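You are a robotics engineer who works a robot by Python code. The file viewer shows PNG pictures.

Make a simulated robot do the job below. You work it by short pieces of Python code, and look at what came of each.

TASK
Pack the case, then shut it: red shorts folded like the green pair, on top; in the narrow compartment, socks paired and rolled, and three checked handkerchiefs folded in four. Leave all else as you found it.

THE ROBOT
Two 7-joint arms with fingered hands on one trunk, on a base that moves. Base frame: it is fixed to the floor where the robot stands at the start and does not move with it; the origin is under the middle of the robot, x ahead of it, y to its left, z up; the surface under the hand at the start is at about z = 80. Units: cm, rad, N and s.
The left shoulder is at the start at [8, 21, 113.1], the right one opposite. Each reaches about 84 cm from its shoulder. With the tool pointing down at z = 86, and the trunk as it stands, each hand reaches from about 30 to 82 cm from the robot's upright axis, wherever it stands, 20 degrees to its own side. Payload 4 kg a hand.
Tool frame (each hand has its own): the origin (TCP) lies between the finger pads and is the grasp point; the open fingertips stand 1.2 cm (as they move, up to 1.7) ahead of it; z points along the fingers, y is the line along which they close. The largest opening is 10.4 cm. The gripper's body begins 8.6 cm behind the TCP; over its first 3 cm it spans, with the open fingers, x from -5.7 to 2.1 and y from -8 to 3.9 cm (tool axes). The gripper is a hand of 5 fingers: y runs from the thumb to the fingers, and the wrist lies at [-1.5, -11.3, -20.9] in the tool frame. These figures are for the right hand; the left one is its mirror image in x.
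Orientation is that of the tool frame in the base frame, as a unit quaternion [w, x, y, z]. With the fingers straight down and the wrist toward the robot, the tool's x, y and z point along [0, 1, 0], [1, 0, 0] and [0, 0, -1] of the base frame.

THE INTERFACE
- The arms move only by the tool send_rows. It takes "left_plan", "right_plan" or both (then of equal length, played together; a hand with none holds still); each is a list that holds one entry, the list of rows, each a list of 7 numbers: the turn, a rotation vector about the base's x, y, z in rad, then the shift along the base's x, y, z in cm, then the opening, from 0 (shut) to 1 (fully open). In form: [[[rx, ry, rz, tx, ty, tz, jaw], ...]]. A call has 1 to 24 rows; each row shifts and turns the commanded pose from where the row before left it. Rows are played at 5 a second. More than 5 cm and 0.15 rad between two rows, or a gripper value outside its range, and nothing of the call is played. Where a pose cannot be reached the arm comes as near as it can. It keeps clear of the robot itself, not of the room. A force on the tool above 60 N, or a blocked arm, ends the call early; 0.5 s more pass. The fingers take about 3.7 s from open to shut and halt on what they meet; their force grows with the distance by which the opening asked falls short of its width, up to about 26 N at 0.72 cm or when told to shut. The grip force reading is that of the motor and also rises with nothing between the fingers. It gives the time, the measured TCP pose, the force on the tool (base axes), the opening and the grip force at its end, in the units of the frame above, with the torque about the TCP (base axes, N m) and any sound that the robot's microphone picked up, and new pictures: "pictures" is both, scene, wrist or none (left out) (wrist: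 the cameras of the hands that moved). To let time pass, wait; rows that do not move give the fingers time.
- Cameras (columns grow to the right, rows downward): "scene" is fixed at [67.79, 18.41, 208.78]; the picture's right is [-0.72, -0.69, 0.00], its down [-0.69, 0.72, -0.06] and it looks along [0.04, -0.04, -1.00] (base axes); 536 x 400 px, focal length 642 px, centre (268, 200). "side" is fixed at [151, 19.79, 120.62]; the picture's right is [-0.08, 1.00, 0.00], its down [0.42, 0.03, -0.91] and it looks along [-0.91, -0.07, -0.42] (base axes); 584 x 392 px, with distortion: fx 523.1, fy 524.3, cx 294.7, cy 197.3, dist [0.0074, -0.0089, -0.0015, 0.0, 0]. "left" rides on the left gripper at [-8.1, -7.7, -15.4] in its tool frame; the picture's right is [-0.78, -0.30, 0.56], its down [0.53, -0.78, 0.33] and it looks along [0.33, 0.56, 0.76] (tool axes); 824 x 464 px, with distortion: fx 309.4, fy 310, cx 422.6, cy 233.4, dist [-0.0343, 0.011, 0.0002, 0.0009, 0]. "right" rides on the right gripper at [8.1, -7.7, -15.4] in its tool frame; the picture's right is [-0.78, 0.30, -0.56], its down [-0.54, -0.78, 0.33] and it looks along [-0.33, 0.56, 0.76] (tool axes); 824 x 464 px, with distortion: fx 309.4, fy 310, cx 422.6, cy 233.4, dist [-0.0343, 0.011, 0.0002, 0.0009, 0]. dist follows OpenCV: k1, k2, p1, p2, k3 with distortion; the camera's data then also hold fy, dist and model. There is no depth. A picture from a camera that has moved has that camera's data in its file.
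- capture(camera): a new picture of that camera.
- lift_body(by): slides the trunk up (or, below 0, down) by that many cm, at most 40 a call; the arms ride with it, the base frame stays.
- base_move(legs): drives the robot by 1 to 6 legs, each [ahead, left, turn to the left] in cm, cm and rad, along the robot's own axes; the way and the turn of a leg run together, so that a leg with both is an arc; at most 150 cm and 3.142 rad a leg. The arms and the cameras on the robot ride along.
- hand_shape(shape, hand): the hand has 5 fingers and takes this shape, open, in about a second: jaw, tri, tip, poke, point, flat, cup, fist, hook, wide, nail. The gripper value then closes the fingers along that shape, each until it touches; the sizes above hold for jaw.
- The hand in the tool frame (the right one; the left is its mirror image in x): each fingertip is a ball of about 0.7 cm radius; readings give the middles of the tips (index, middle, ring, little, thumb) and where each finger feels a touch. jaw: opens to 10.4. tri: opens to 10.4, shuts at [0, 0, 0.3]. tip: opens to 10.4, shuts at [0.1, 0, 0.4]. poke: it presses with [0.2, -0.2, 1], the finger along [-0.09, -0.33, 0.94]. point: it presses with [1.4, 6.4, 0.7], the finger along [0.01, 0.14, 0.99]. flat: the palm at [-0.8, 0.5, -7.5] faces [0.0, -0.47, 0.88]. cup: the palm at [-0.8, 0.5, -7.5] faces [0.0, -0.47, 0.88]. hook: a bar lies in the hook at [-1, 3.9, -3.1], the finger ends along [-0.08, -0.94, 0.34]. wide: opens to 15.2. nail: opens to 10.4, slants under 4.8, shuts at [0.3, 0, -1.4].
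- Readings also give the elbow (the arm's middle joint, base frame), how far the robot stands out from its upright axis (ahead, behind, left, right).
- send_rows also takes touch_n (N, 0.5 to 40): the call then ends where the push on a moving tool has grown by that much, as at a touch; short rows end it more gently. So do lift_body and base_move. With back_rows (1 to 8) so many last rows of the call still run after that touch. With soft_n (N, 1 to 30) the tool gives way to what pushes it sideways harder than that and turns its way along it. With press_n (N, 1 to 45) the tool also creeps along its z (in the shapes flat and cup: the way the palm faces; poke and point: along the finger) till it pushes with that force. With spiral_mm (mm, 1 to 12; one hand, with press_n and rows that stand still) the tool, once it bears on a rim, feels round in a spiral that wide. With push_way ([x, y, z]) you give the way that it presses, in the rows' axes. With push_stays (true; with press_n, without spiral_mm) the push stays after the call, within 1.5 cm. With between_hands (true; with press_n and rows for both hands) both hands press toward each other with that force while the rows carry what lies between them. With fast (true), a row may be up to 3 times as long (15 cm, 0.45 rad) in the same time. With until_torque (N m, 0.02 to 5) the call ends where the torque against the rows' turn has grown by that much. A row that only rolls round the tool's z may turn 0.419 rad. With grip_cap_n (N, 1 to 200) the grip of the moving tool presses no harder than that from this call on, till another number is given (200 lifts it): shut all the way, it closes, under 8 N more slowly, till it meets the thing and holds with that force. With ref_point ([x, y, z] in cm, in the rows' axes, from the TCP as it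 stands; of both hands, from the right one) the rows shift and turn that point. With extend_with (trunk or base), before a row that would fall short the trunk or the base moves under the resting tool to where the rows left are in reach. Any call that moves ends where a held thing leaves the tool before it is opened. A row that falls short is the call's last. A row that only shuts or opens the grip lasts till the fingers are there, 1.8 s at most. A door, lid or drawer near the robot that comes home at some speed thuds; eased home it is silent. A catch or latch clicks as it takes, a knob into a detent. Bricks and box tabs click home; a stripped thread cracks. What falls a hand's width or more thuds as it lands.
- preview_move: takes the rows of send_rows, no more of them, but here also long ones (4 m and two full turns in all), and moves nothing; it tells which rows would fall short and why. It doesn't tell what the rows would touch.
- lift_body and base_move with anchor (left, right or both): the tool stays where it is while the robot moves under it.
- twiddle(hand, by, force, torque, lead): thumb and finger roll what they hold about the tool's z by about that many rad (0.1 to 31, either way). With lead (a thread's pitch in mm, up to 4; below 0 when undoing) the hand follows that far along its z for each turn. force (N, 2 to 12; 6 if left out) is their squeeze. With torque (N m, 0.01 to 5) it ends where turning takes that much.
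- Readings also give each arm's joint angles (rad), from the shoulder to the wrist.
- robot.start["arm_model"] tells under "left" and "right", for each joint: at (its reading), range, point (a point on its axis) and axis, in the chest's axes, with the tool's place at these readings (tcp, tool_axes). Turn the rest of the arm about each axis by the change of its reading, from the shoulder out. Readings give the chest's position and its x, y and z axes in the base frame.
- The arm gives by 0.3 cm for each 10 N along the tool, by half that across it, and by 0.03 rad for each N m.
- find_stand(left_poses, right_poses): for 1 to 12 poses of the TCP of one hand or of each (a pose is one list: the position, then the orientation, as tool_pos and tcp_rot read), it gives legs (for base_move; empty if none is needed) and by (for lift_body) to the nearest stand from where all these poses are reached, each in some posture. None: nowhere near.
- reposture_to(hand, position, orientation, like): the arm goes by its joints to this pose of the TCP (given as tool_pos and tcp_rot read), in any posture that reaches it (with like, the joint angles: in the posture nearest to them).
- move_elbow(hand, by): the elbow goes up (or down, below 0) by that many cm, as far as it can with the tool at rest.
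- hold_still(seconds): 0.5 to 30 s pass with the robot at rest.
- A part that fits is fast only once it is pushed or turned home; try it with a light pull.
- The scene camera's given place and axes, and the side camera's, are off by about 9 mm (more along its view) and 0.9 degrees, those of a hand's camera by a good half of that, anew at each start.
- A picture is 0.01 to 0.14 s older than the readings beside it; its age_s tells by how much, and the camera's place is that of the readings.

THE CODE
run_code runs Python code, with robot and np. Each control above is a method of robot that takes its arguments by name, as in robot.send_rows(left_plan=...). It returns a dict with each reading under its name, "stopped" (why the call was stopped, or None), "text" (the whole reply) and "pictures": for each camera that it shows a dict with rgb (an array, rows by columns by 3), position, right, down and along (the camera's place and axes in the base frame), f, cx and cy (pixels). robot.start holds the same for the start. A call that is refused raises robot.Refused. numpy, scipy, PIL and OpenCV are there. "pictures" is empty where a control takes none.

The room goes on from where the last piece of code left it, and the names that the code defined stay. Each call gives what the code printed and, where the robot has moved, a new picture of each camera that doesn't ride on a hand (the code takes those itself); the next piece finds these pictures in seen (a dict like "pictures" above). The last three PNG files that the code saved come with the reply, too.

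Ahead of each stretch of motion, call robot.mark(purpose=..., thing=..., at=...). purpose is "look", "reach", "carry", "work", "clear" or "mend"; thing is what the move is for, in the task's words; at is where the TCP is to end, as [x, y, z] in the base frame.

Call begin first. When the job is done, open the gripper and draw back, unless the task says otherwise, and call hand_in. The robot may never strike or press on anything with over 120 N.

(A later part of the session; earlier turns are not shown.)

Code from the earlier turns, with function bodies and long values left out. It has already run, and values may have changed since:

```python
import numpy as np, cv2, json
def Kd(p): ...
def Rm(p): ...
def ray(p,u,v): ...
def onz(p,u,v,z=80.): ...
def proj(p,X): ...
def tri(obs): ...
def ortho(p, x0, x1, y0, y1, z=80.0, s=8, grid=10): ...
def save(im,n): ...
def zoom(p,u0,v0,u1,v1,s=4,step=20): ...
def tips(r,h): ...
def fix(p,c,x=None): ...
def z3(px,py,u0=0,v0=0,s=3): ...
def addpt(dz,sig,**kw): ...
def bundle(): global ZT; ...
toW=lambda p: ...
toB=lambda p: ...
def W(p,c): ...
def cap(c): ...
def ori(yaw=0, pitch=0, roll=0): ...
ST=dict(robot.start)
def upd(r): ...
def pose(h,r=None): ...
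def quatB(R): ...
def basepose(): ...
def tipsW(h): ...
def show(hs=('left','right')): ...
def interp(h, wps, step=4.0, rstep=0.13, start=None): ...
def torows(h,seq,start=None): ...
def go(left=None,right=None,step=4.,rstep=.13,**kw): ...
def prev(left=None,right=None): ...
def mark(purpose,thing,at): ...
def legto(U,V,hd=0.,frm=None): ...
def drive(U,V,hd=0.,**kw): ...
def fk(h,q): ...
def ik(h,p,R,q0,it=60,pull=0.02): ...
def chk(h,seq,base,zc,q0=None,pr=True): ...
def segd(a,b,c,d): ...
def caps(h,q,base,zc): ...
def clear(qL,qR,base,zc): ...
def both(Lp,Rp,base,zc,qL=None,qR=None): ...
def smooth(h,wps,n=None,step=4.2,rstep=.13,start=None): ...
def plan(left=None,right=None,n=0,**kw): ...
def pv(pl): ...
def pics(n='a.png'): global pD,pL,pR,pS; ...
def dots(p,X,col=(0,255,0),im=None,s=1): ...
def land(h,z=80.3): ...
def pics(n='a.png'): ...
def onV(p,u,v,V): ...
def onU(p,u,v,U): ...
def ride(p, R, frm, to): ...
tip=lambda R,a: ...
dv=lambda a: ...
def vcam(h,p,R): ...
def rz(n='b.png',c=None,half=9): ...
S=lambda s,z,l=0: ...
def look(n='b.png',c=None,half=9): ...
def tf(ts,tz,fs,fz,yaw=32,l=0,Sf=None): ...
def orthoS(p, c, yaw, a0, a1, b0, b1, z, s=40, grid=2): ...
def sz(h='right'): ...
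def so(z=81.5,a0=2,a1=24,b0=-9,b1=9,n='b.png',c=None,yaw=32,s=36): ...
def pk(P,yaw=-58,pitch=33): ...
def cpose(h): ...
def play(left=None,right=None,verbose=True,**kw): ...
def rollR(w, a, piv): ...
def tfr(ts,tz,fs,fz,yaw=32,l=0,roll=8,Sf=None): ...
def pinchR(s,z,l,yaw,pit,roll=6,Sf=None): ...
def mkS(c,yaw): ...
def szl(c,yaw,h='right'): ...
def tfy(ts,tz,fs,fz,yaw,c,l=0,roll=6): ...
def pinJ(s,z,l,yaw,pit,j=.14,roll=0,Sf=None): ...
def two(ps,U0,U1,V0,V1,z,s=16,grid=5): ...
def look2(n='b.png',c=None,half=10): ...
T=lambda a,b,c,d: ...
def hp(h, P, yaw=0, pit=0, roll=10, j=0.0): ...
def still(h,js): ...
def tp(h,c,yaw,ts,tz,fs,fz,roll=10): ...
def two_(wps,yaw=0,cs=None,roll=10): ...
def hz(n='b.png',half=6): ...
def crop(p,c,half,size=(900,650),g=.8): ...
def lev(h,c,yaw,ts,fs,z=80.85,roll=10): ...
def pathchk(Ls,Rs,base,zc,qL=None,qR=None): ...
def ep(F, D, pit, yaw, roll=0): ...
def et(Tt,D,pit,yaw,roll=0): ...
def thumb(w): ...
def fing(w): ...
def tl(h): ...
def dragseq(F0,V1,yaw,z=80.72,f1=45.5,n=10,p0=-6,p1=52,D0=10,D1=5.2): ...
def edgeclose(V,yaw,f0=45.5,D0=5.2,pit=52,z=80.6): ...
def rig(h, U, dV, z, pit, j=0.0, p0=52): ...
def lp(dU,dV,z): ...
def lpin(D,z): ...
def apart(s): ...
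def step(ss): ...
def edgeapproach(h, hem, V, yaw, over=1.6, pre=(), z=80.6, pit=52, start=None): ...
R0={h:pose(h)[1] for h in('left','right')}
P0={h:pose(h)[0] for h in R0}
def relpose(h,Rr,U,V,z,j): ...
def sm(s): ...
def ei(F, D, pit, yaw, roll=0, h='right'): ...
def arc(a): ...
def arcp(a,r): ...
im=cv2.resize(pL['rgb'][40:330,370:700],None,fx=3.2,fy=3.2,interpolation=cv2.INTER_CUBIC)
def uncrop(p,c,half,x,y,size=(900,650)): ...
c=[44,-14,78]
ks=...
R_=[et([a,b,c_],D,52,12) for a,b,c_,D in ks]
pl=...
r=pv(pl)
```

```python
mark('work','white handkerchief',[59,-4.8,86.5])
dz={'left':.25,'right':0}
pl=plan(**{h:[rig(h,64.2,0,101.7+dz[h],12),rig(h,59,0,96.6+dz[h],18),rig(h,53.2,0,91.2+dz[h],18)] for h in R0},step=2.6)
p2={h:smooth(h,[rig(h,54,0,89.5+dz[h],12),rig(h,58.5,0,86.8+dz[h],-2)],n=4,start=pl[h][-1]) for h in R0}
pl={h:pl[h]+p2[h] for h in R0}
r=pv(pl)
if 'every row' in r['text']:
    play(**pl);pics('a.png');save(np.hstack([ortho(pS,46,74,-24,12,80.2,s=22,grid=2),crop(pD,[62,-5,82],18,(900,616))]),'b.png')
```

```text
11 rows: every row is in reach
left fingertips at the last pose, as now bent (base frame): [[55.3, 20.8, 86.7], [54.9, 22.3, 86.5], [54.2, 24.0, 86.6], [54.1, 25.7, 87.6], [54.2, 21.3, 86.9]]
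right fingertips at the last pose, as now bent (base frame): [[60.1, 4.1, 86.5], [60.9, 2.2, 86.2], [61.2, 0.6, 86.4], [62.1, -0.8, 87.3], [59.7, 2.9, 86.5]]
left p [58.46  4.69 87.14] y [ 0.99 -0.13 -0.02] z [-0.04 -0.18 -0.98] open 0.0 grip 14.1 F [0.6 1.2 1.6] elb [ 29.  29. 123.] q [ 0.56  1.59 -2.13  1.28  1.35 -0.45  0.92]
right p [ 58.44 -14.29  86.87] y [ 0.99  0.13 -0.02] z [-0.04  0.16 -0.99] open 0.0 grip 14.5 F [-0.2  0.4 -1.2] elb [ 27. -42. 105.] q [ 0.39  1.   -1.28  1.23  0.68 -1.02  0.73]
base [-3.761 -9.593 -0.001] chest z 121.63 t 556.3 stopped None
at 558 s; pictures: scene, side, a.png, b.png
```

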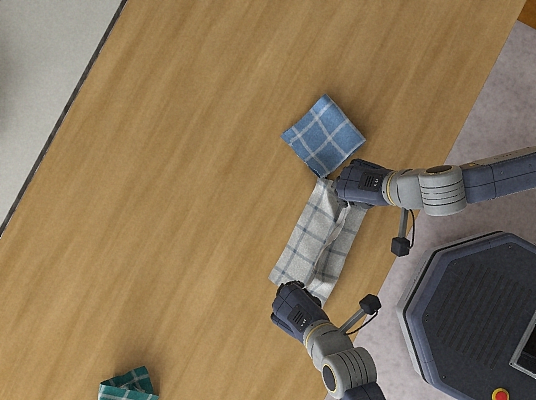

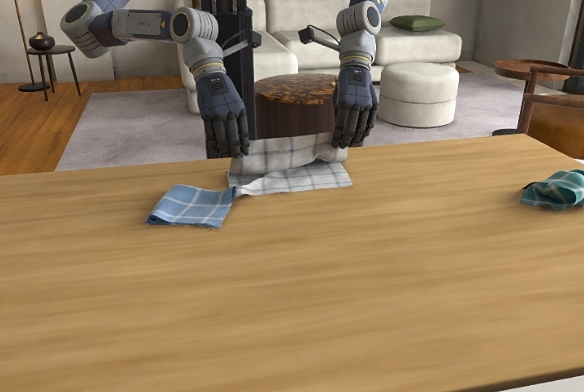

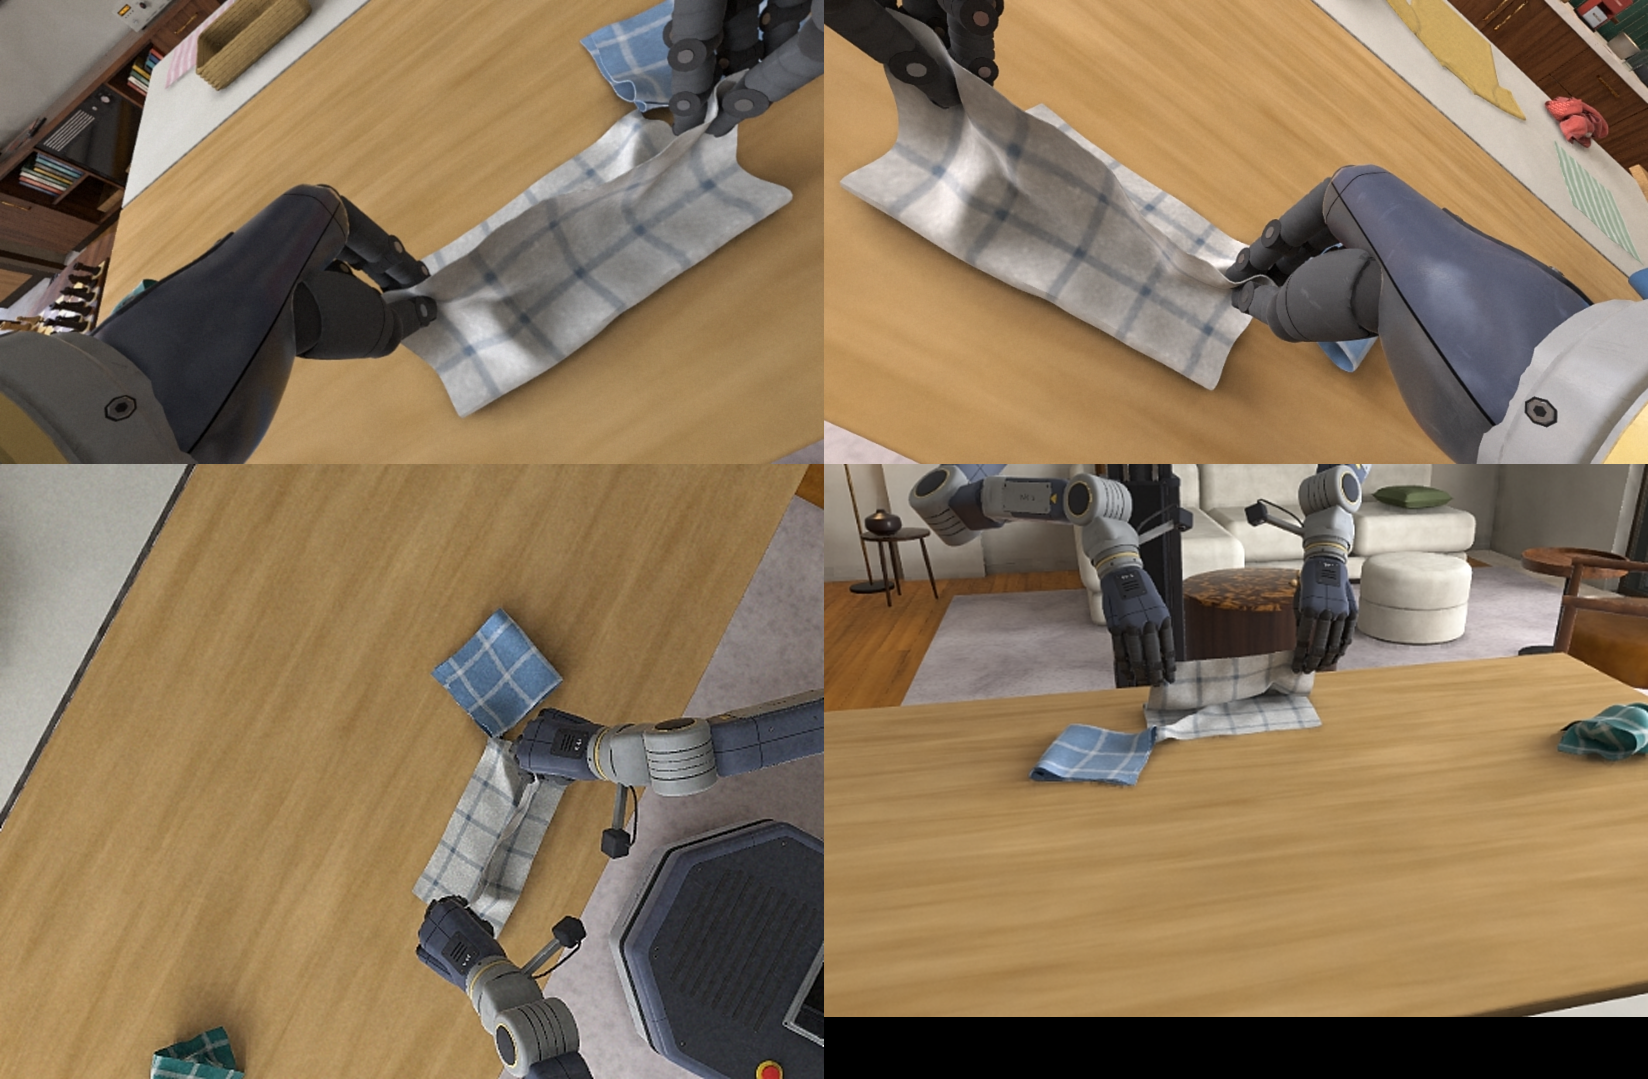

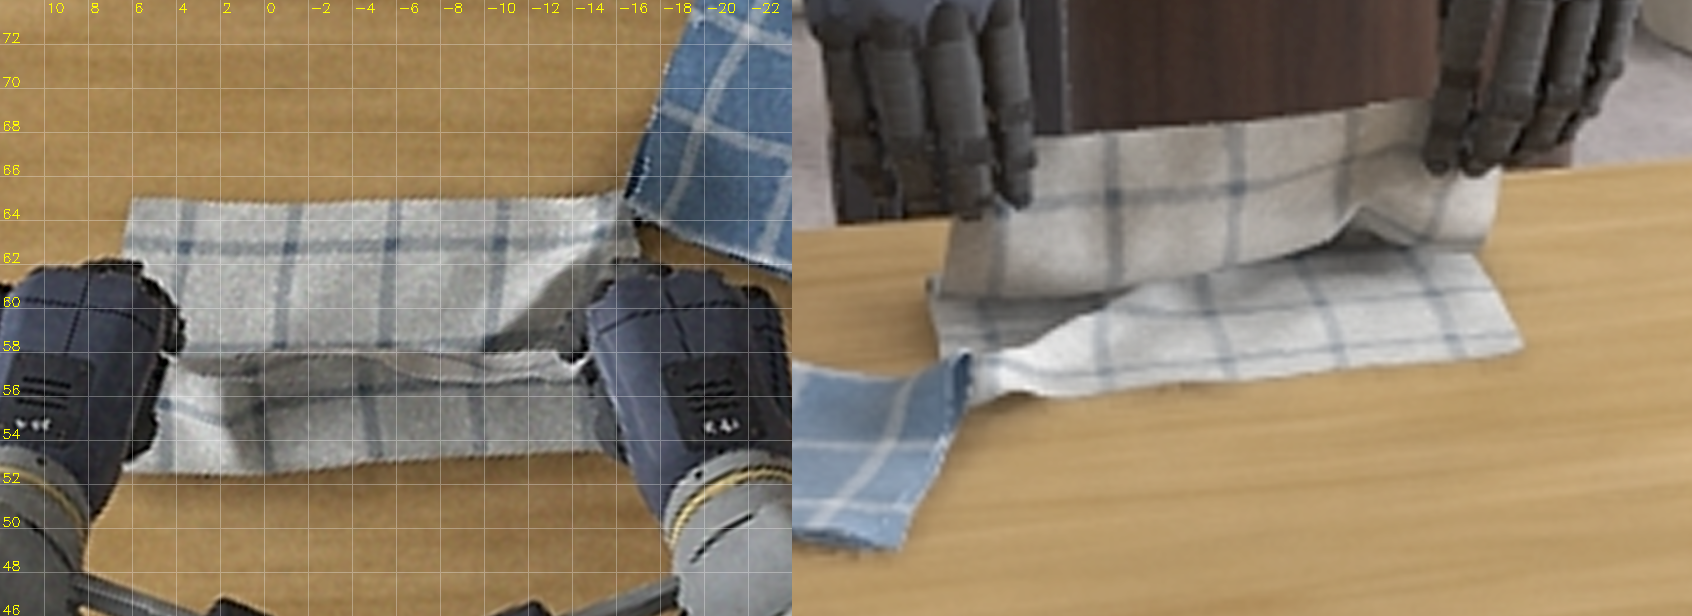

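```python
Vs={'left':-.4,'right':-.2};Ue={'left':62.35,'right':62.1}
pl=plan(**{h:[rig(h,Ue[h]-1.2,Vs[h],84.6,-9),rig(h,Ue[h],Vs[h],82.3,-14)] for h in R0},step=1.8)
n=len(pl['left'])
for h in R0:
    for i in range(1,9):
        j=.055*i;D=j*10.4
        pl[h].append(rig(h,Ue[h]+D*.45,Vs[h]+(-.06*D if h=='left' else .06*D),82.3+.12*D,-14+1.1*i,j))
    pl[h]+=[rig(h,Ue[h]+2,Vs[h],z,-4,.46) for z in(84.5,86.5)]
r=pv(pl)
if 'every row' in r['text']:
    play(left=pl['left'][:n],right=pl['right'][:n],verbose=False)
    mark('clear','white handkerchief',[64.3,-5,86.5])
    play(left=pl['left'][n:],right=pl['right'][n:]);pics('a.png');save(np.hstack([two([pL,pR],48,72,-24,10,80.4,s=22,grid=2)]),'b.png')
```

```text
14 rows: every row is in reach
left fingertips at the last pose, as now bent (base frame): [[61.2, 22.1, 86.1], [60.6, 23.6, 85.8], [59.9, 25.3, 86.0], [59.9, 27.0, 87.0], [60.0, 22.6, 86.2]]
right fingertips at the last pose, as now bent (base frame): [[65.6, 5.5, 86.1], [66.4, 3.7, 85.8], [66.7, 2.0, 86.0], [67.6, 0.7, 86.9], [65.2, 4.3, 86.2]]
left p [64.37  4.33 86.49] y [ 0.99 -0.13 -0.07] z [-0.09 -0.17 -0.98] open 4.66 grip 0.1 F [0.  1.1 0.6] elb [ 31.  25. 119.] q [ 0.41  1.48 -2.01  0.91  1.68 -0.57  0.47]
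right p [ 64.11 -14.48  86.5 ] y [ 0.99  0.13 -0.06] z [-0.08  0.17 -0.98] open 4.63 grip 0.0 F [-1.1  3.  -1.8] elb [ 30. -39. 107.] q [ 0.23  1.11 -1.21  0.87  0.86 -0.93  0.54]
base [-3.761 -9.593 -0.001] chest z 121.66 t 566.8 stopped None
at 567 s; pictures: scene, side, a.png, b.png
```

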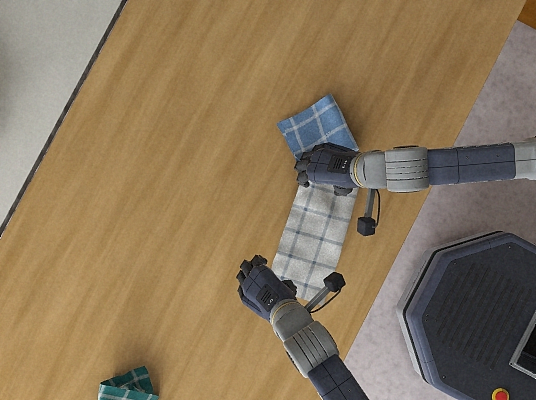

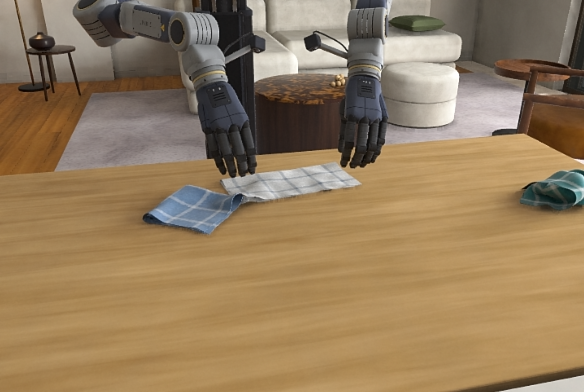

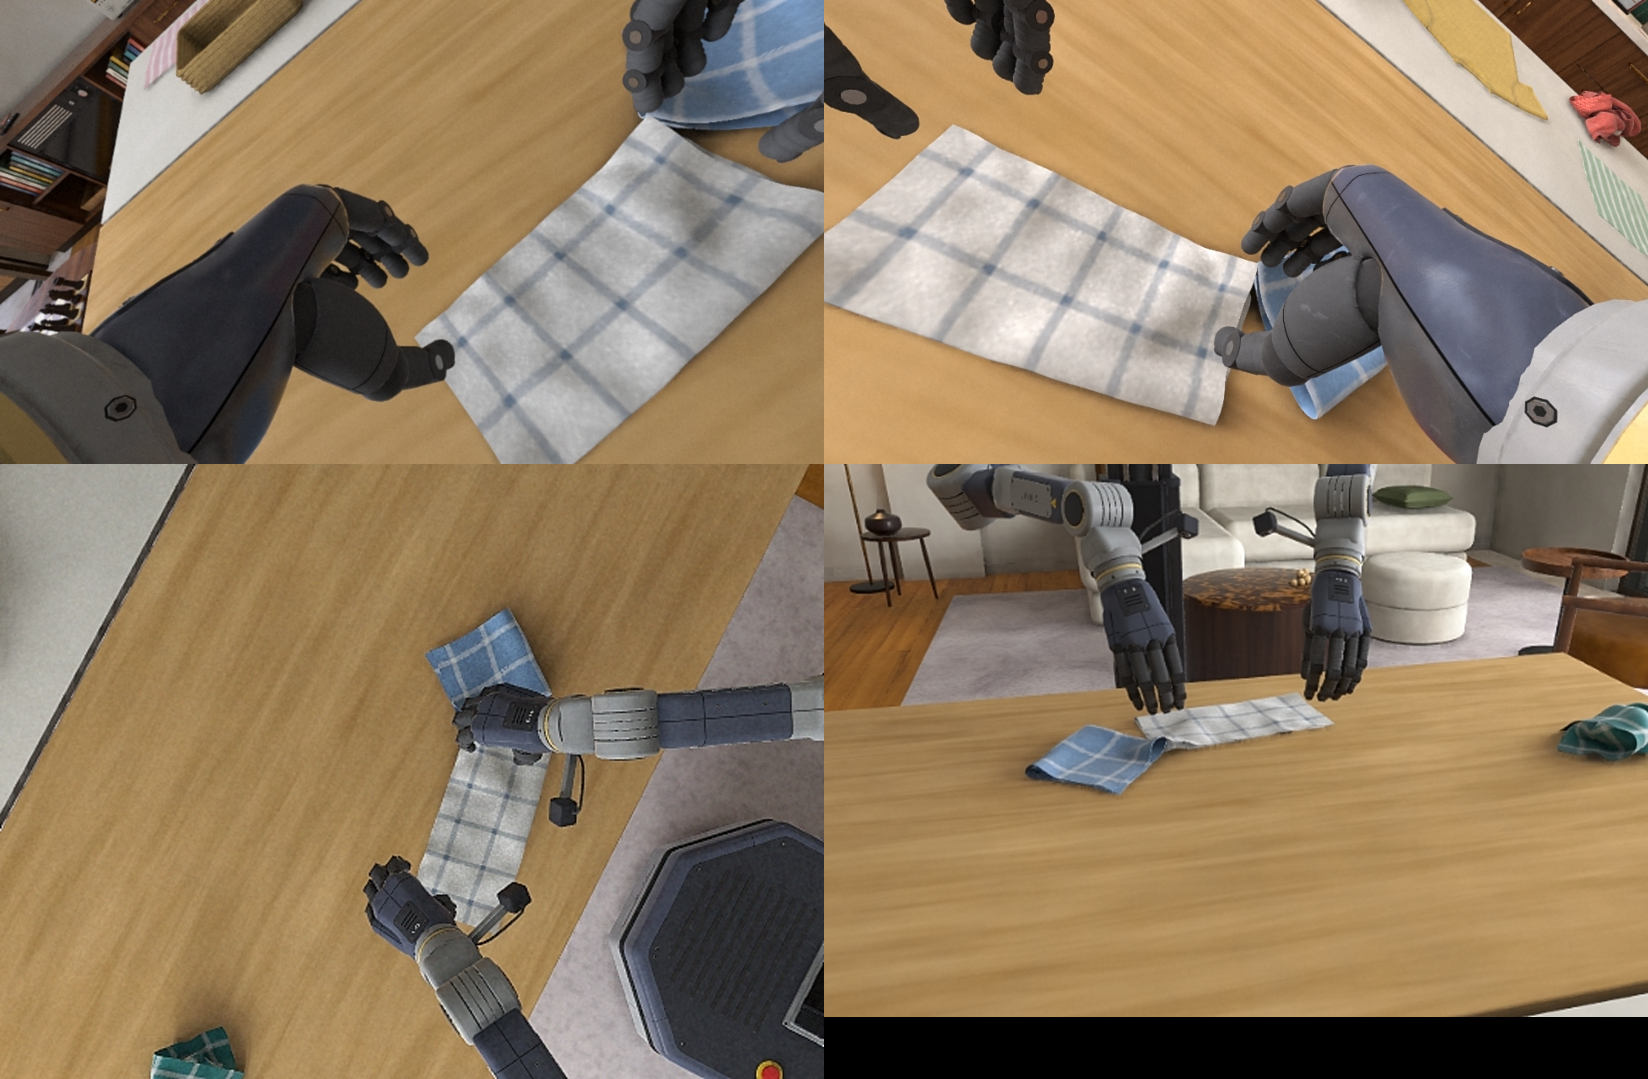

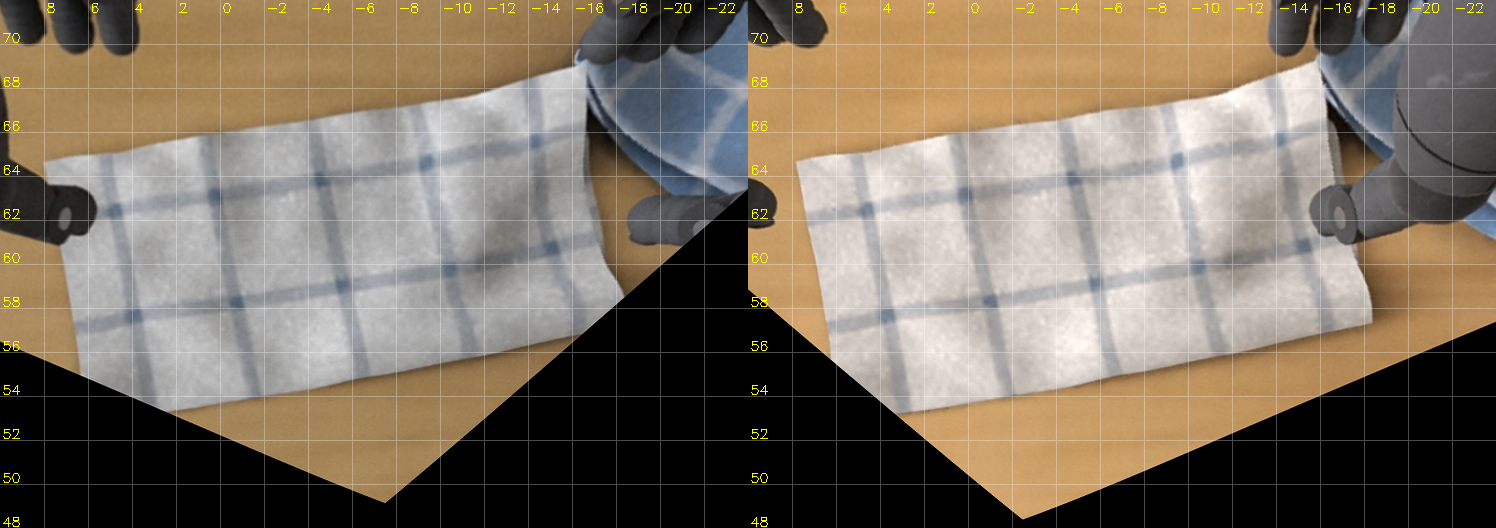

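```python
mark('work','white handkerchief',[56,4,86])
drive(-3.8,-21,0,anchor='left')
pics('a.png');save(np.hstack([ortho(pS,48,84,-38,12,80.5,s=18,grid=2),ortho(pR,48,84,-38,-4,80.8,s=18,grid=2)]),'b.png')
```

```text
left p [64.45  4.2  86.48] y [ 0.99 -0.13 -0.06] z [-0.08 -0.17 -0.98] open 4.66 grip 0.1 F [-0.3  0.6  0.6] elb [ 27.  19. 117.] q [ 0.62  1.41 -1.87  0.84  1.79 -0.65  0.07]
right p [ 64.14 -25.94  86.53] y [ 0.99  0.13 -0.06] z [-0.08  0.17 -0.98] open 4.63 grip 0.1 F [-0.1  1.7 -0.3] elb [ 30. -50. 107.] q [ 0.23  1.12 -1.2   0.87  0.87 -0.93  0.54]
base [ -3.836 -20.89   -0.001] chest z 121.56 t 569.9 stopped None
at 570 s; pictures: scene, side, a.png, b.png
```

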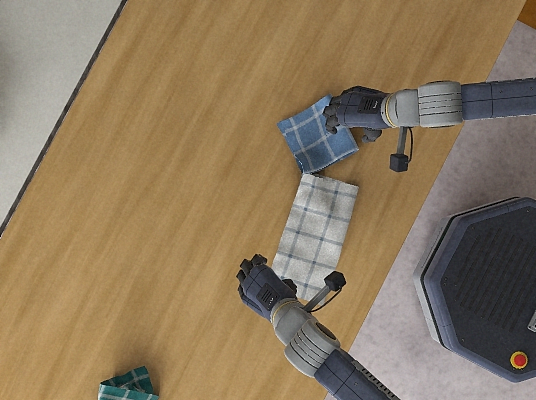

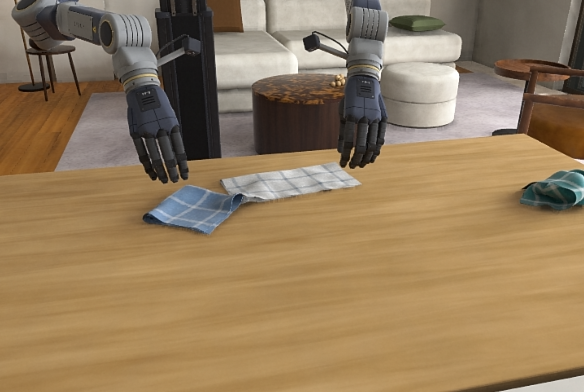

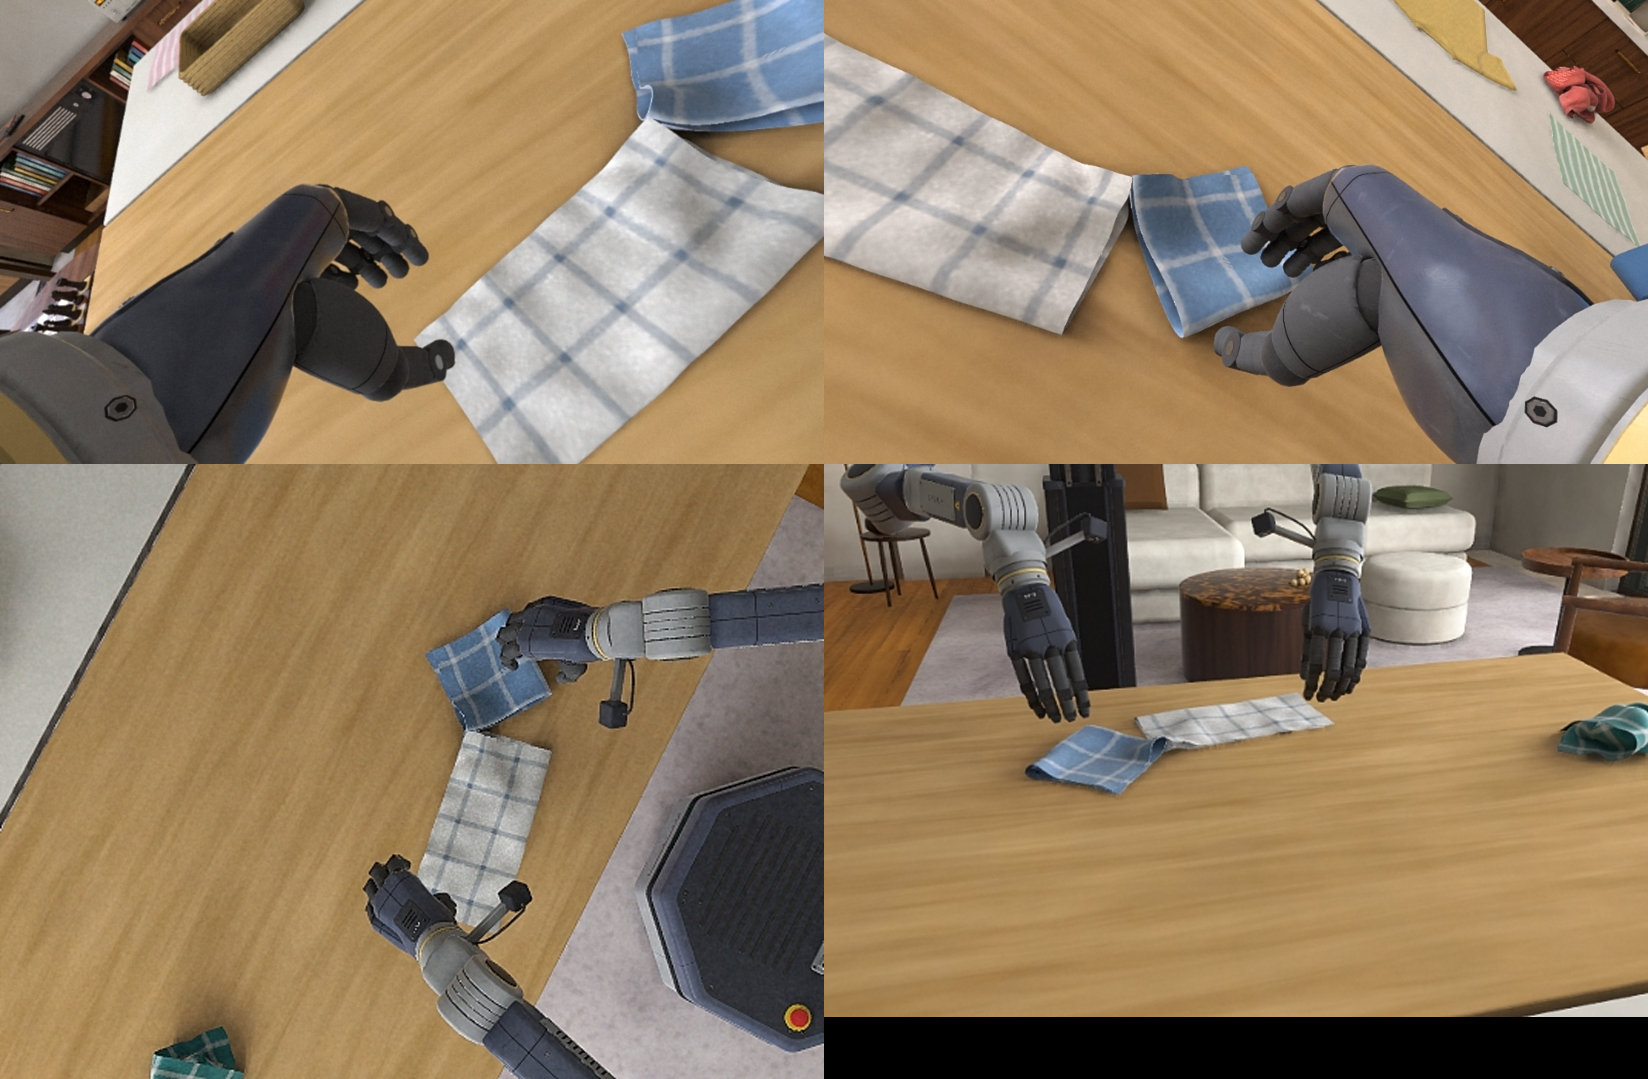

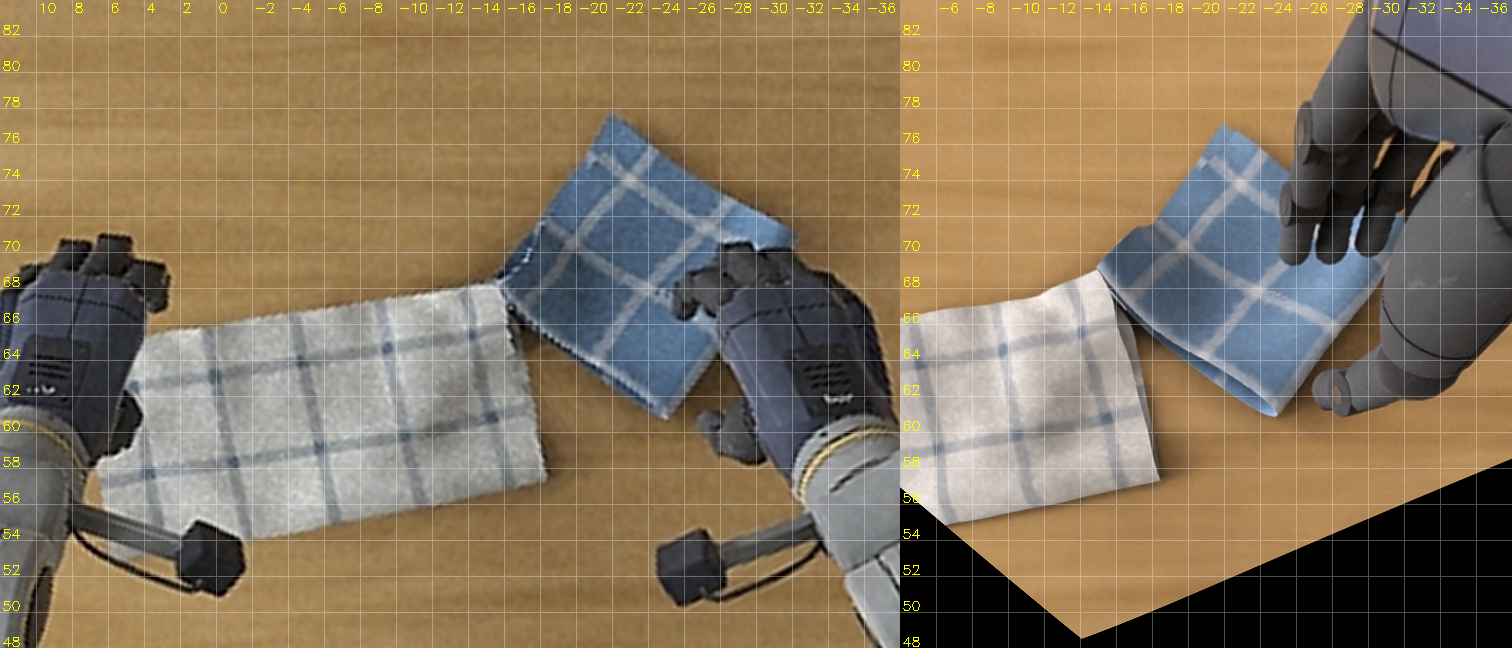

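```python
import time
pics('a.png')
```

```text
at 570 s; pictures: a.png
```

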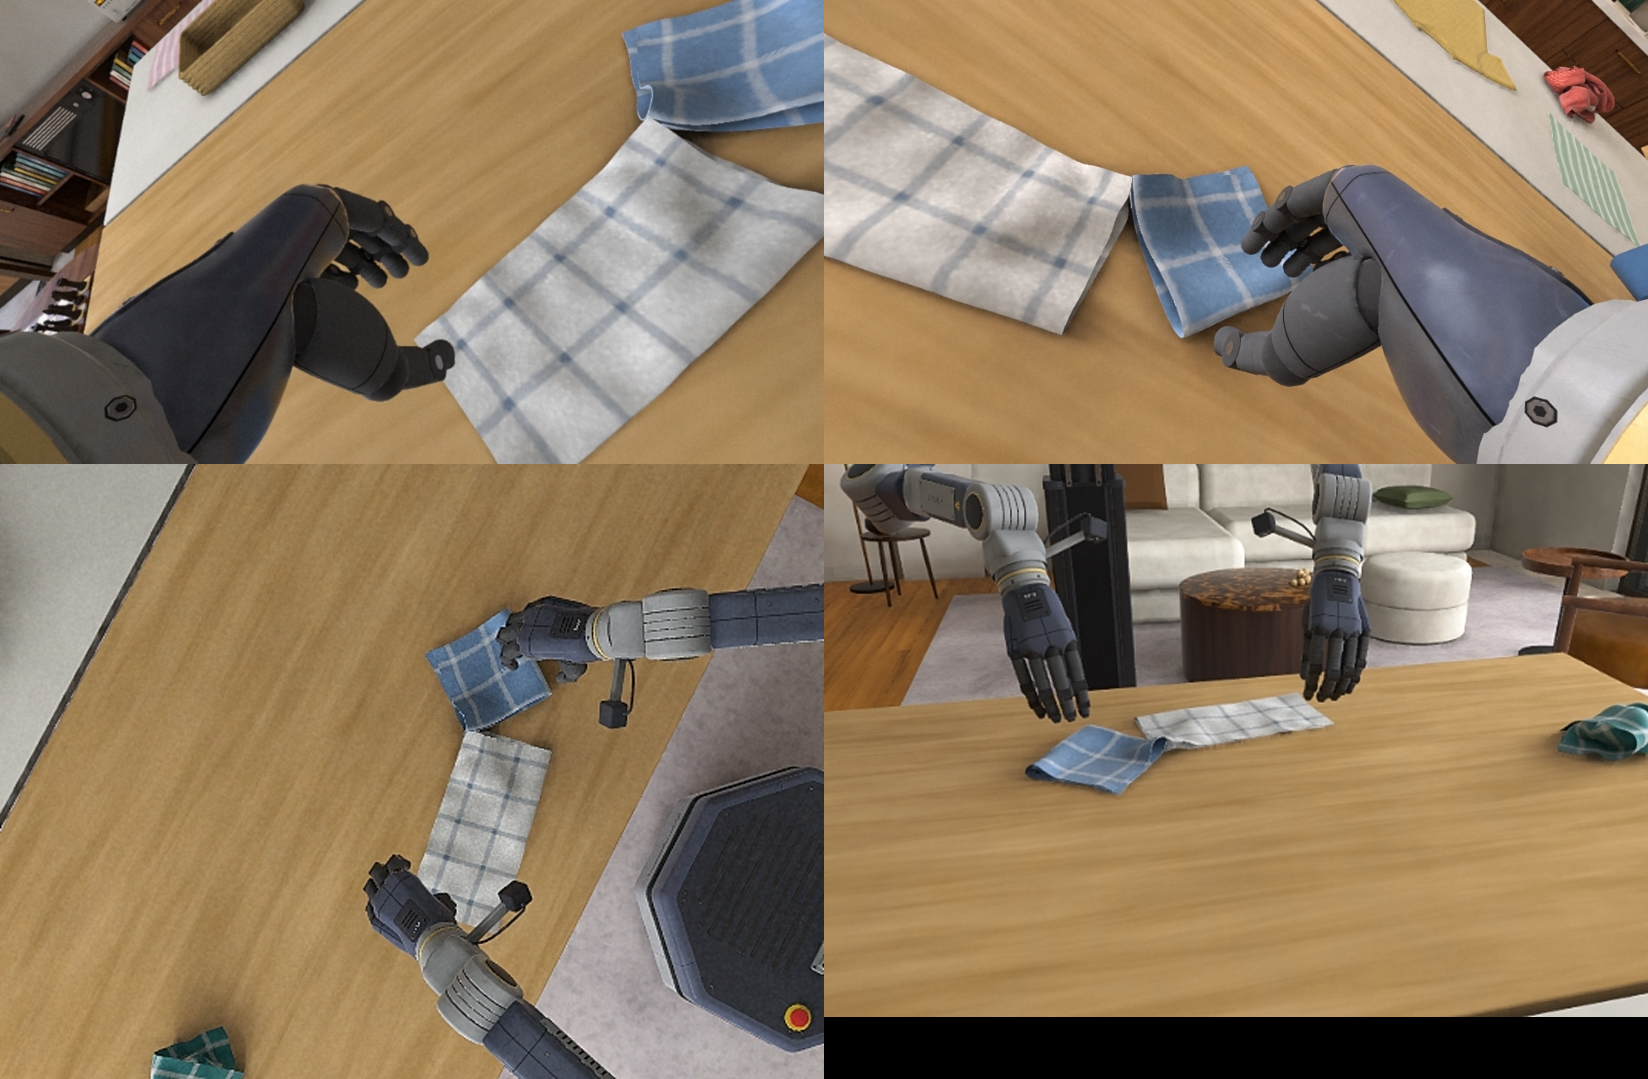

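```python
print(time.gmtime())
show()
im=two([ortho(pS,40,85,-40,15,80.5,14,5),ortho(pL,40,85,-40,15,80.5,14,5)])
save(im,'a.png')
im=two([ortho(pR,40,85,-40,15,80.5,14,5),ortho(pD,40,85,-40,15,80.5,14,5)])
save(im,'b.png')
print(ST['left_joints'] if 'left_joints' in ST else list(ST.keys()))
```

```text
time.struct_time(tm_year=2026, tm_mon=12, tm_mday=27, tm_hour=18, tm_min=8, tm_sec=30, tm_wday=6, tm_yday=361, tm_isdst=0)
left p [64.45  4.2  86.48] y [ 0.99 -0.13 -0.06] z [-0.08 -0.17 -0.98] open 4.66 grip 0.1 F [-0.3  0.6  0.6] elb [ 27.  19. 117.] q [ 0.62  1.41 -1.87  0.84  1.79 -0.65  0.07]
right p [ 64.14 -25.94  86.53] y [ 0.99  0.13 -0.06] z [-0.08  0.17 -0.98] open 4.63 grip 0.1 F [-0.1  1.7 -0.3] elb [ 30. -50. 107.] q [ 0.23  1.12 -1.2   0.87  0.87 -0.93  0.54]
base [ -3.836 -20.89   -0.001] chest z 121.56 t 569.9 stopped None
Traceback (most recent call last):
  File "code192", line 3, in <module>
    im=two([ortho(pS,40,85,-40,15,80.5,14,5),ortho(pL,40,85,-40,15,80.5,14,5)])
TypeError: two() missing 5 required positional arguments: 'U0', 'U1', 'V0', 'V1', and 'z'
at 570 s; pictures: none, as the robot has not moved
```

```python
im=np.hstack([ortho(pS,40,85,-40,15,80.5,14,5),ortho(pL,40,85,-40,15,80.5,14,5)])
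im2=np.hstack([ortho(pR,40,85,-40,15,80.5,14,5),ortho(pD,40,85,-40,15,80.5,14,5)])
save(np.vstack([im,im2]),'a.png')
```

```text
at 570 s; pictures: a.png
```

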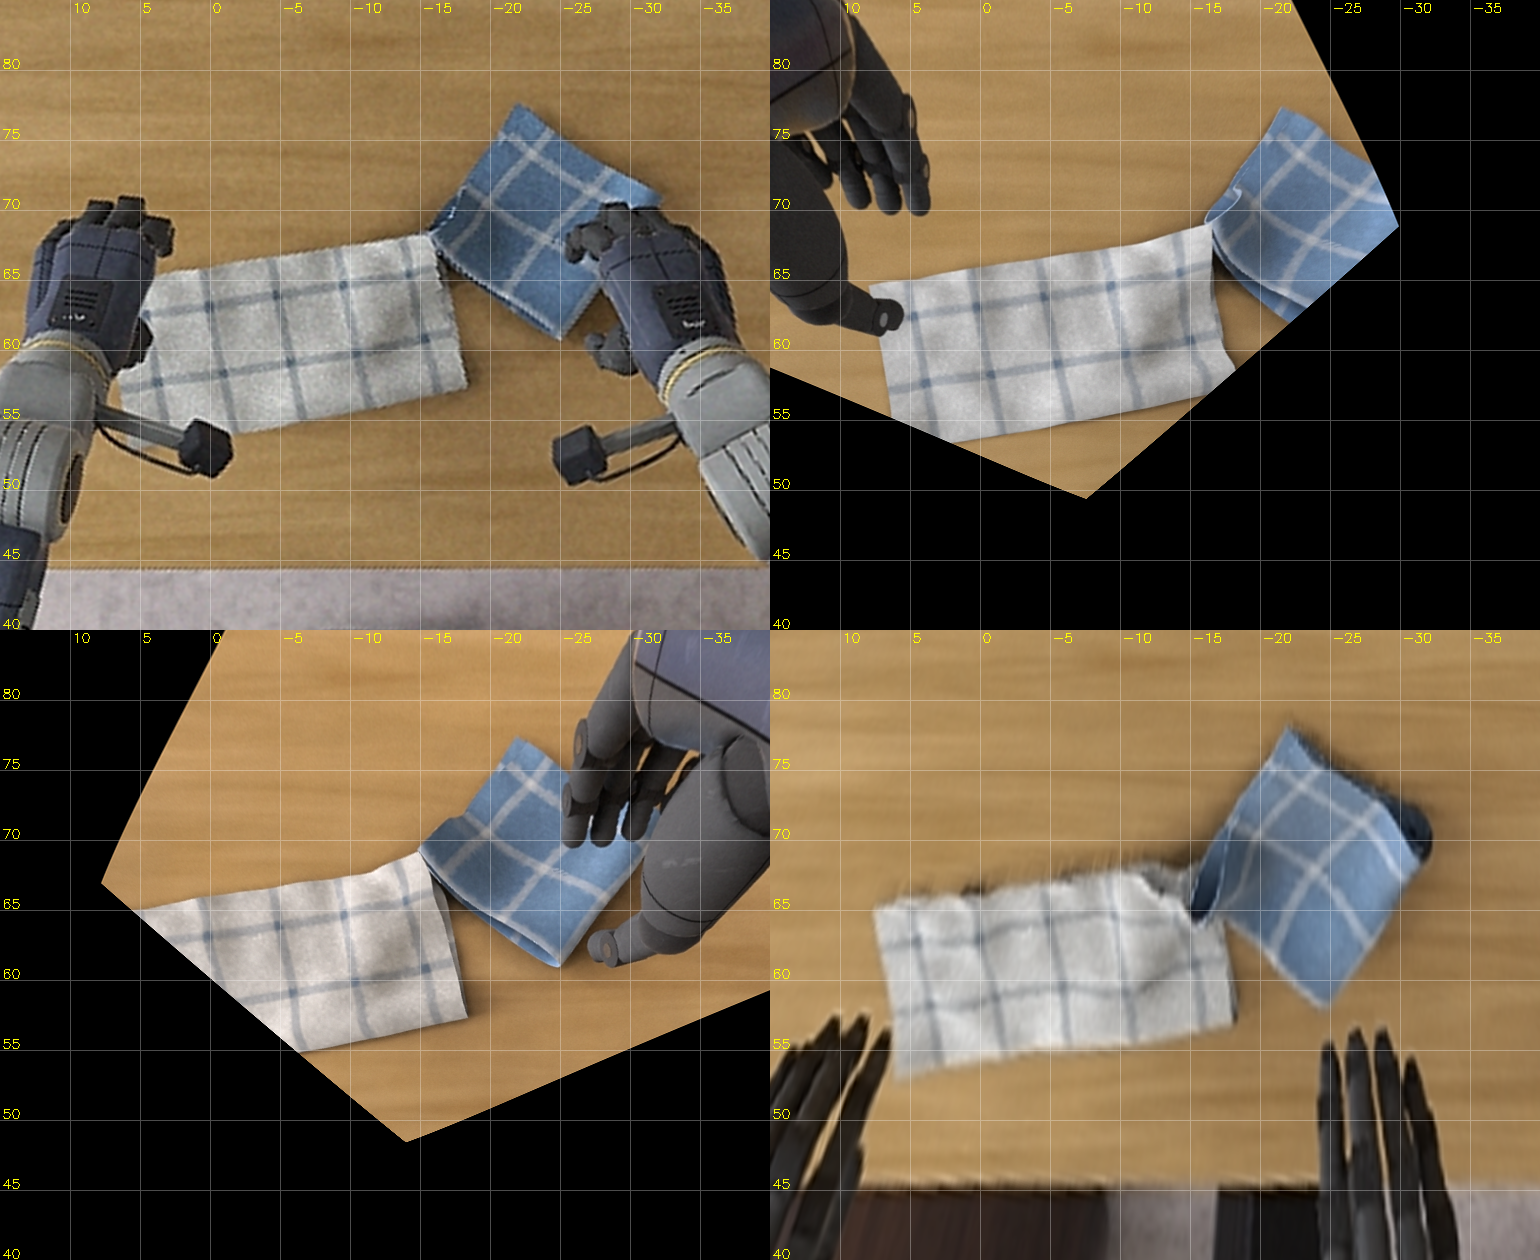

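```python
Lk0=np.array([68.,-16.3]);Lk1=np.array([66.5,-16.3])
def pol(c,r,a): return np.array(c)+r*np.array([np.cos(np.radians(a)),np.sin(np.radians(a))])
N=22;L=[];R_=[]
for i in range(N+1):
    s=min(i/19,1);u=.5*sm(s)+.5*s;th=113.4+(195.5-113.4)*u
    c=Lk0+(Lk1-Lk0)*sm((i-14)/7)
    k=np.clip((i-11)/(N-11),0,1)
    F=pol(c,21.7+.1*u,th)
    L.append(ei([*F,80.62],8-2.8*np.clip((i-15)/(N-15),0,1),-8+60*k,-44+32*u,8*(1-k),h='left'))
    s2=min(i/10,1);u2=.5*sm(s2)+.5*s2
    T=pol(c,11.0,-92+41*u2)
    R_.append(et([*T,80.9],3.4,24+11*u2,5+8*u2))
print([fing(w).round(1).tolist() for w in L]);print([thumb(w).round(1).tolist() for w in L[10:]]);print([thumb(w).round(1).tolist() for w in R_[::3]])
F0=pol(Lk0,21.7,113.4);T0=pol(Lk0,11,-92)
pl=plan(left=[ei([F0[0]+1.5,F0[1],84],7.5,-7,-36,6,h='left'),ei([*F0,81.6],8,-8,-44,8,h='left')],right=[et([T0[0]-1,T0[1],85.2],3.8,17,6),et([*T0,82.3],3.4,24,5)],step=3)
full={'left':pl['left']+[ei([*F0,80.9],8,-8,-44,8,h='left')]+L,'right':pl['right']+[et([*T0,81.4],3.4,24,5)]+R_}
o,_,_=pathchk(full['left'],full['right'],basepose(),121.6);print(o[:,[0,1,3,4,6]].T)
print([thumb(w).round(1).tolist() for w in pl['right']])
r=pv(full)
```

```text
[[59.8, 4.0, 80.7], [58.9, 3.7, 80.7], [57.9, 3.1, 80.7], [56.7, 2.4, 80.7], [55.4, 1.6, 80.7], [54.0, 0.5, 80.7], [52.7, -0.7, 80.7], [51.4, -2.2, 80.7], [50.2, -3.8, 80.7], [49.1, -5.5, 80.7], [48.2, -7.3, 80.7], [47.5, -9.2, 80.7], [47.0, -11.1, 80.7], [46.6, -13.0, 80.7], [46.4, -14.8, 80.7], [46.3, -16.5, 80.7], [46.2, -18.1, 80.7], [46.1, -19.5, 80.7], [46.0, -20.6, 80.6], [45.9, -21.5, 80.6], [45.7, -21.5, 80.6], [45.6, -21.5, 80.6], [45.6, -21.5, 80.6]]
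[[41.2, -3.8, 81.9], [40.3, -5.9, 81.9], [39.6, -8.1, 81.1], [39.1, -10.2, 80.4], [38.9, -12.3, 79.6], [38.9, -14.3, 78.8], [39.3, -16.2, 78.2], [39.7, -17.9, 77.7], [40.2, -19.3, 77.3], [40.8, -20.4, 77.0], [41.2, -20.6, 76.7], [41.8, -20.7, 76.6], [42.4, -20.9, 76.6]]
[[67.6, -27.3, 80.9], [69.6, -27.2, 80.9], [72.4, -26.4, 80.9], [74.5, -25.2, 80.9], [74.9, -24.8, 80.9], [74.8, -24.8, 80.9], [74.0, -24.8, 80.9], [73.4, -24.8, 80.9]]
[[ 0.    0.    0.    0.    0.    0.    0.    0.    0.    0.    0.    0.    0.    0.    0.    0.    0.    0.    0.    0.    0.    0.    0.    0.    0.    0.    0.    0.    0.    0.  ]
 [ 0.81  0.87  0.92  0.92  0.9   0.91  0.91  0.91  0.9   0.89  0.88  0.86  0.84  0.81  0.78  0.75  0.72  0.69  0.66  0.74  0.78  0.77  0.79  0.82  0.87  0.89  0.8   0.95  0.94  0.8 ]
 [ 0.    0.    0.    0.    0.    0.    0.    0.    0.    0.    0.    0.    0.    0.    0.    0.    0.    0.24  0.24  0.24  0.24  0.24  0.16  0.01  0.    0.    0.    0.    0.    0.  ]
 [ 0.8   0.82  0.84  0.85  0.85  0.79  0.76  0.75  0.72  0.68  0.63  0.56  0.49  0.4   0.3   0.19  0.07  0.02  0.02  0.02  0.02  0.02  0.02  0.03  0.1   0.16  0.21  0.24  0.25  0.25]
 [16.59 16.91 17.38 17.96 18.92 20.13 20.09 20.06 19.63 19.1  18.47 17.75 16.95 16.09 15.19 14.29 13.41 12.47 11.64 11.22 10.47  9.79  9.45  9.26  8.78  8.74  8.71  9.16  9.63 10.01]]
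[[62.5, -26.6, 86.1], [63.8, -26.9, 85.9], [65.0, -27.1, 85.6], [66.1, -27.3, 85.4], [66.9, -27.3, 84.7], [67.6, -27.3, 82.3]]
30 rows: every row is in reach
left fingertips at the last pose, as now bent (base frame): [[50.2, -8.2, 81.2], [50.1, -6.5, 81.2], [49.6, -4.8, 81.4], [48.7, -3.5, 82.3], [46.2, -7.9, 76.3]]
right fingertips at the last pose, as now bent (base frame): [[80.6, -0.3, 83.5], [81.5, -1.7, 83.5], [82.1, -3.3, 83.9], [82.4, -4.8, 85.0], [76.4, -3.3, 80.0]]
at 570 s; pictures: scene, side
```

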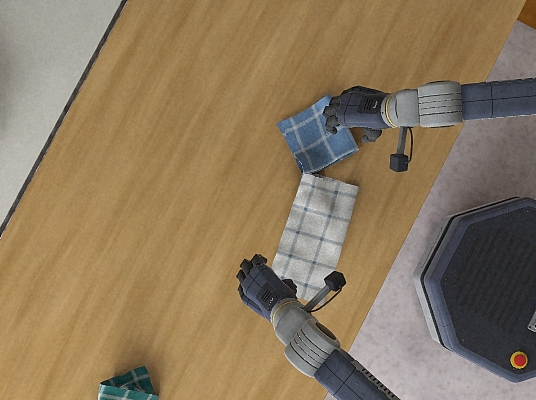

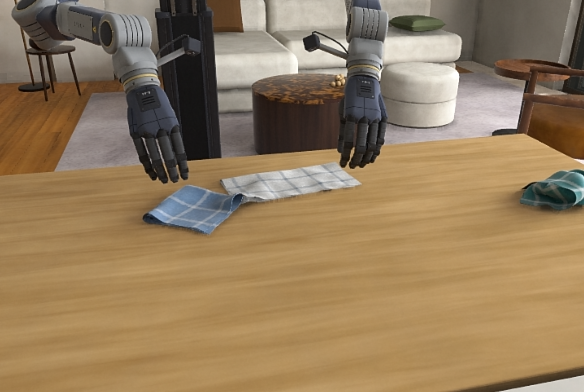

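```python
mark('work','white handkerchief',[43.9,-21,78.5])
play(**full)
pics('a.png');save(np.hstack([ortho(pS,36,84,-38,0,80.4,s=17,grid=5),crop(pL,[44,-22,79.5],9,(900,816))]),'b.png')
```

```text
left p [ 43.67 -21.26  78.95] y [ 0.6  -0.13  0.79] z [ 0.77 -0.16 -0.61] open 3.79 grip 0.0 F [0.4 1.3 2.6] elb [19. 11. 97.] q [ 0.59  0.6  -2.26  1.34 -1.2  -1.28  2.16]
right p [ 74.52 -24.6   82.26] y [0.8  0.19 0.57] z [ 0.56  0.13 -0.82] open 2.18 grip 0.0 F [1.5 1.8 3. ] elb [ 28. -42. 102.] q [-0.06  0.92 -0.84  0.38 -1.31 -0.14  2.05]
base [ -3.843 -20.878  -0.001] chest z 121.61 t 576.8 stopped None
at 577 s; pictures: scene, side, a.png, b.png
```

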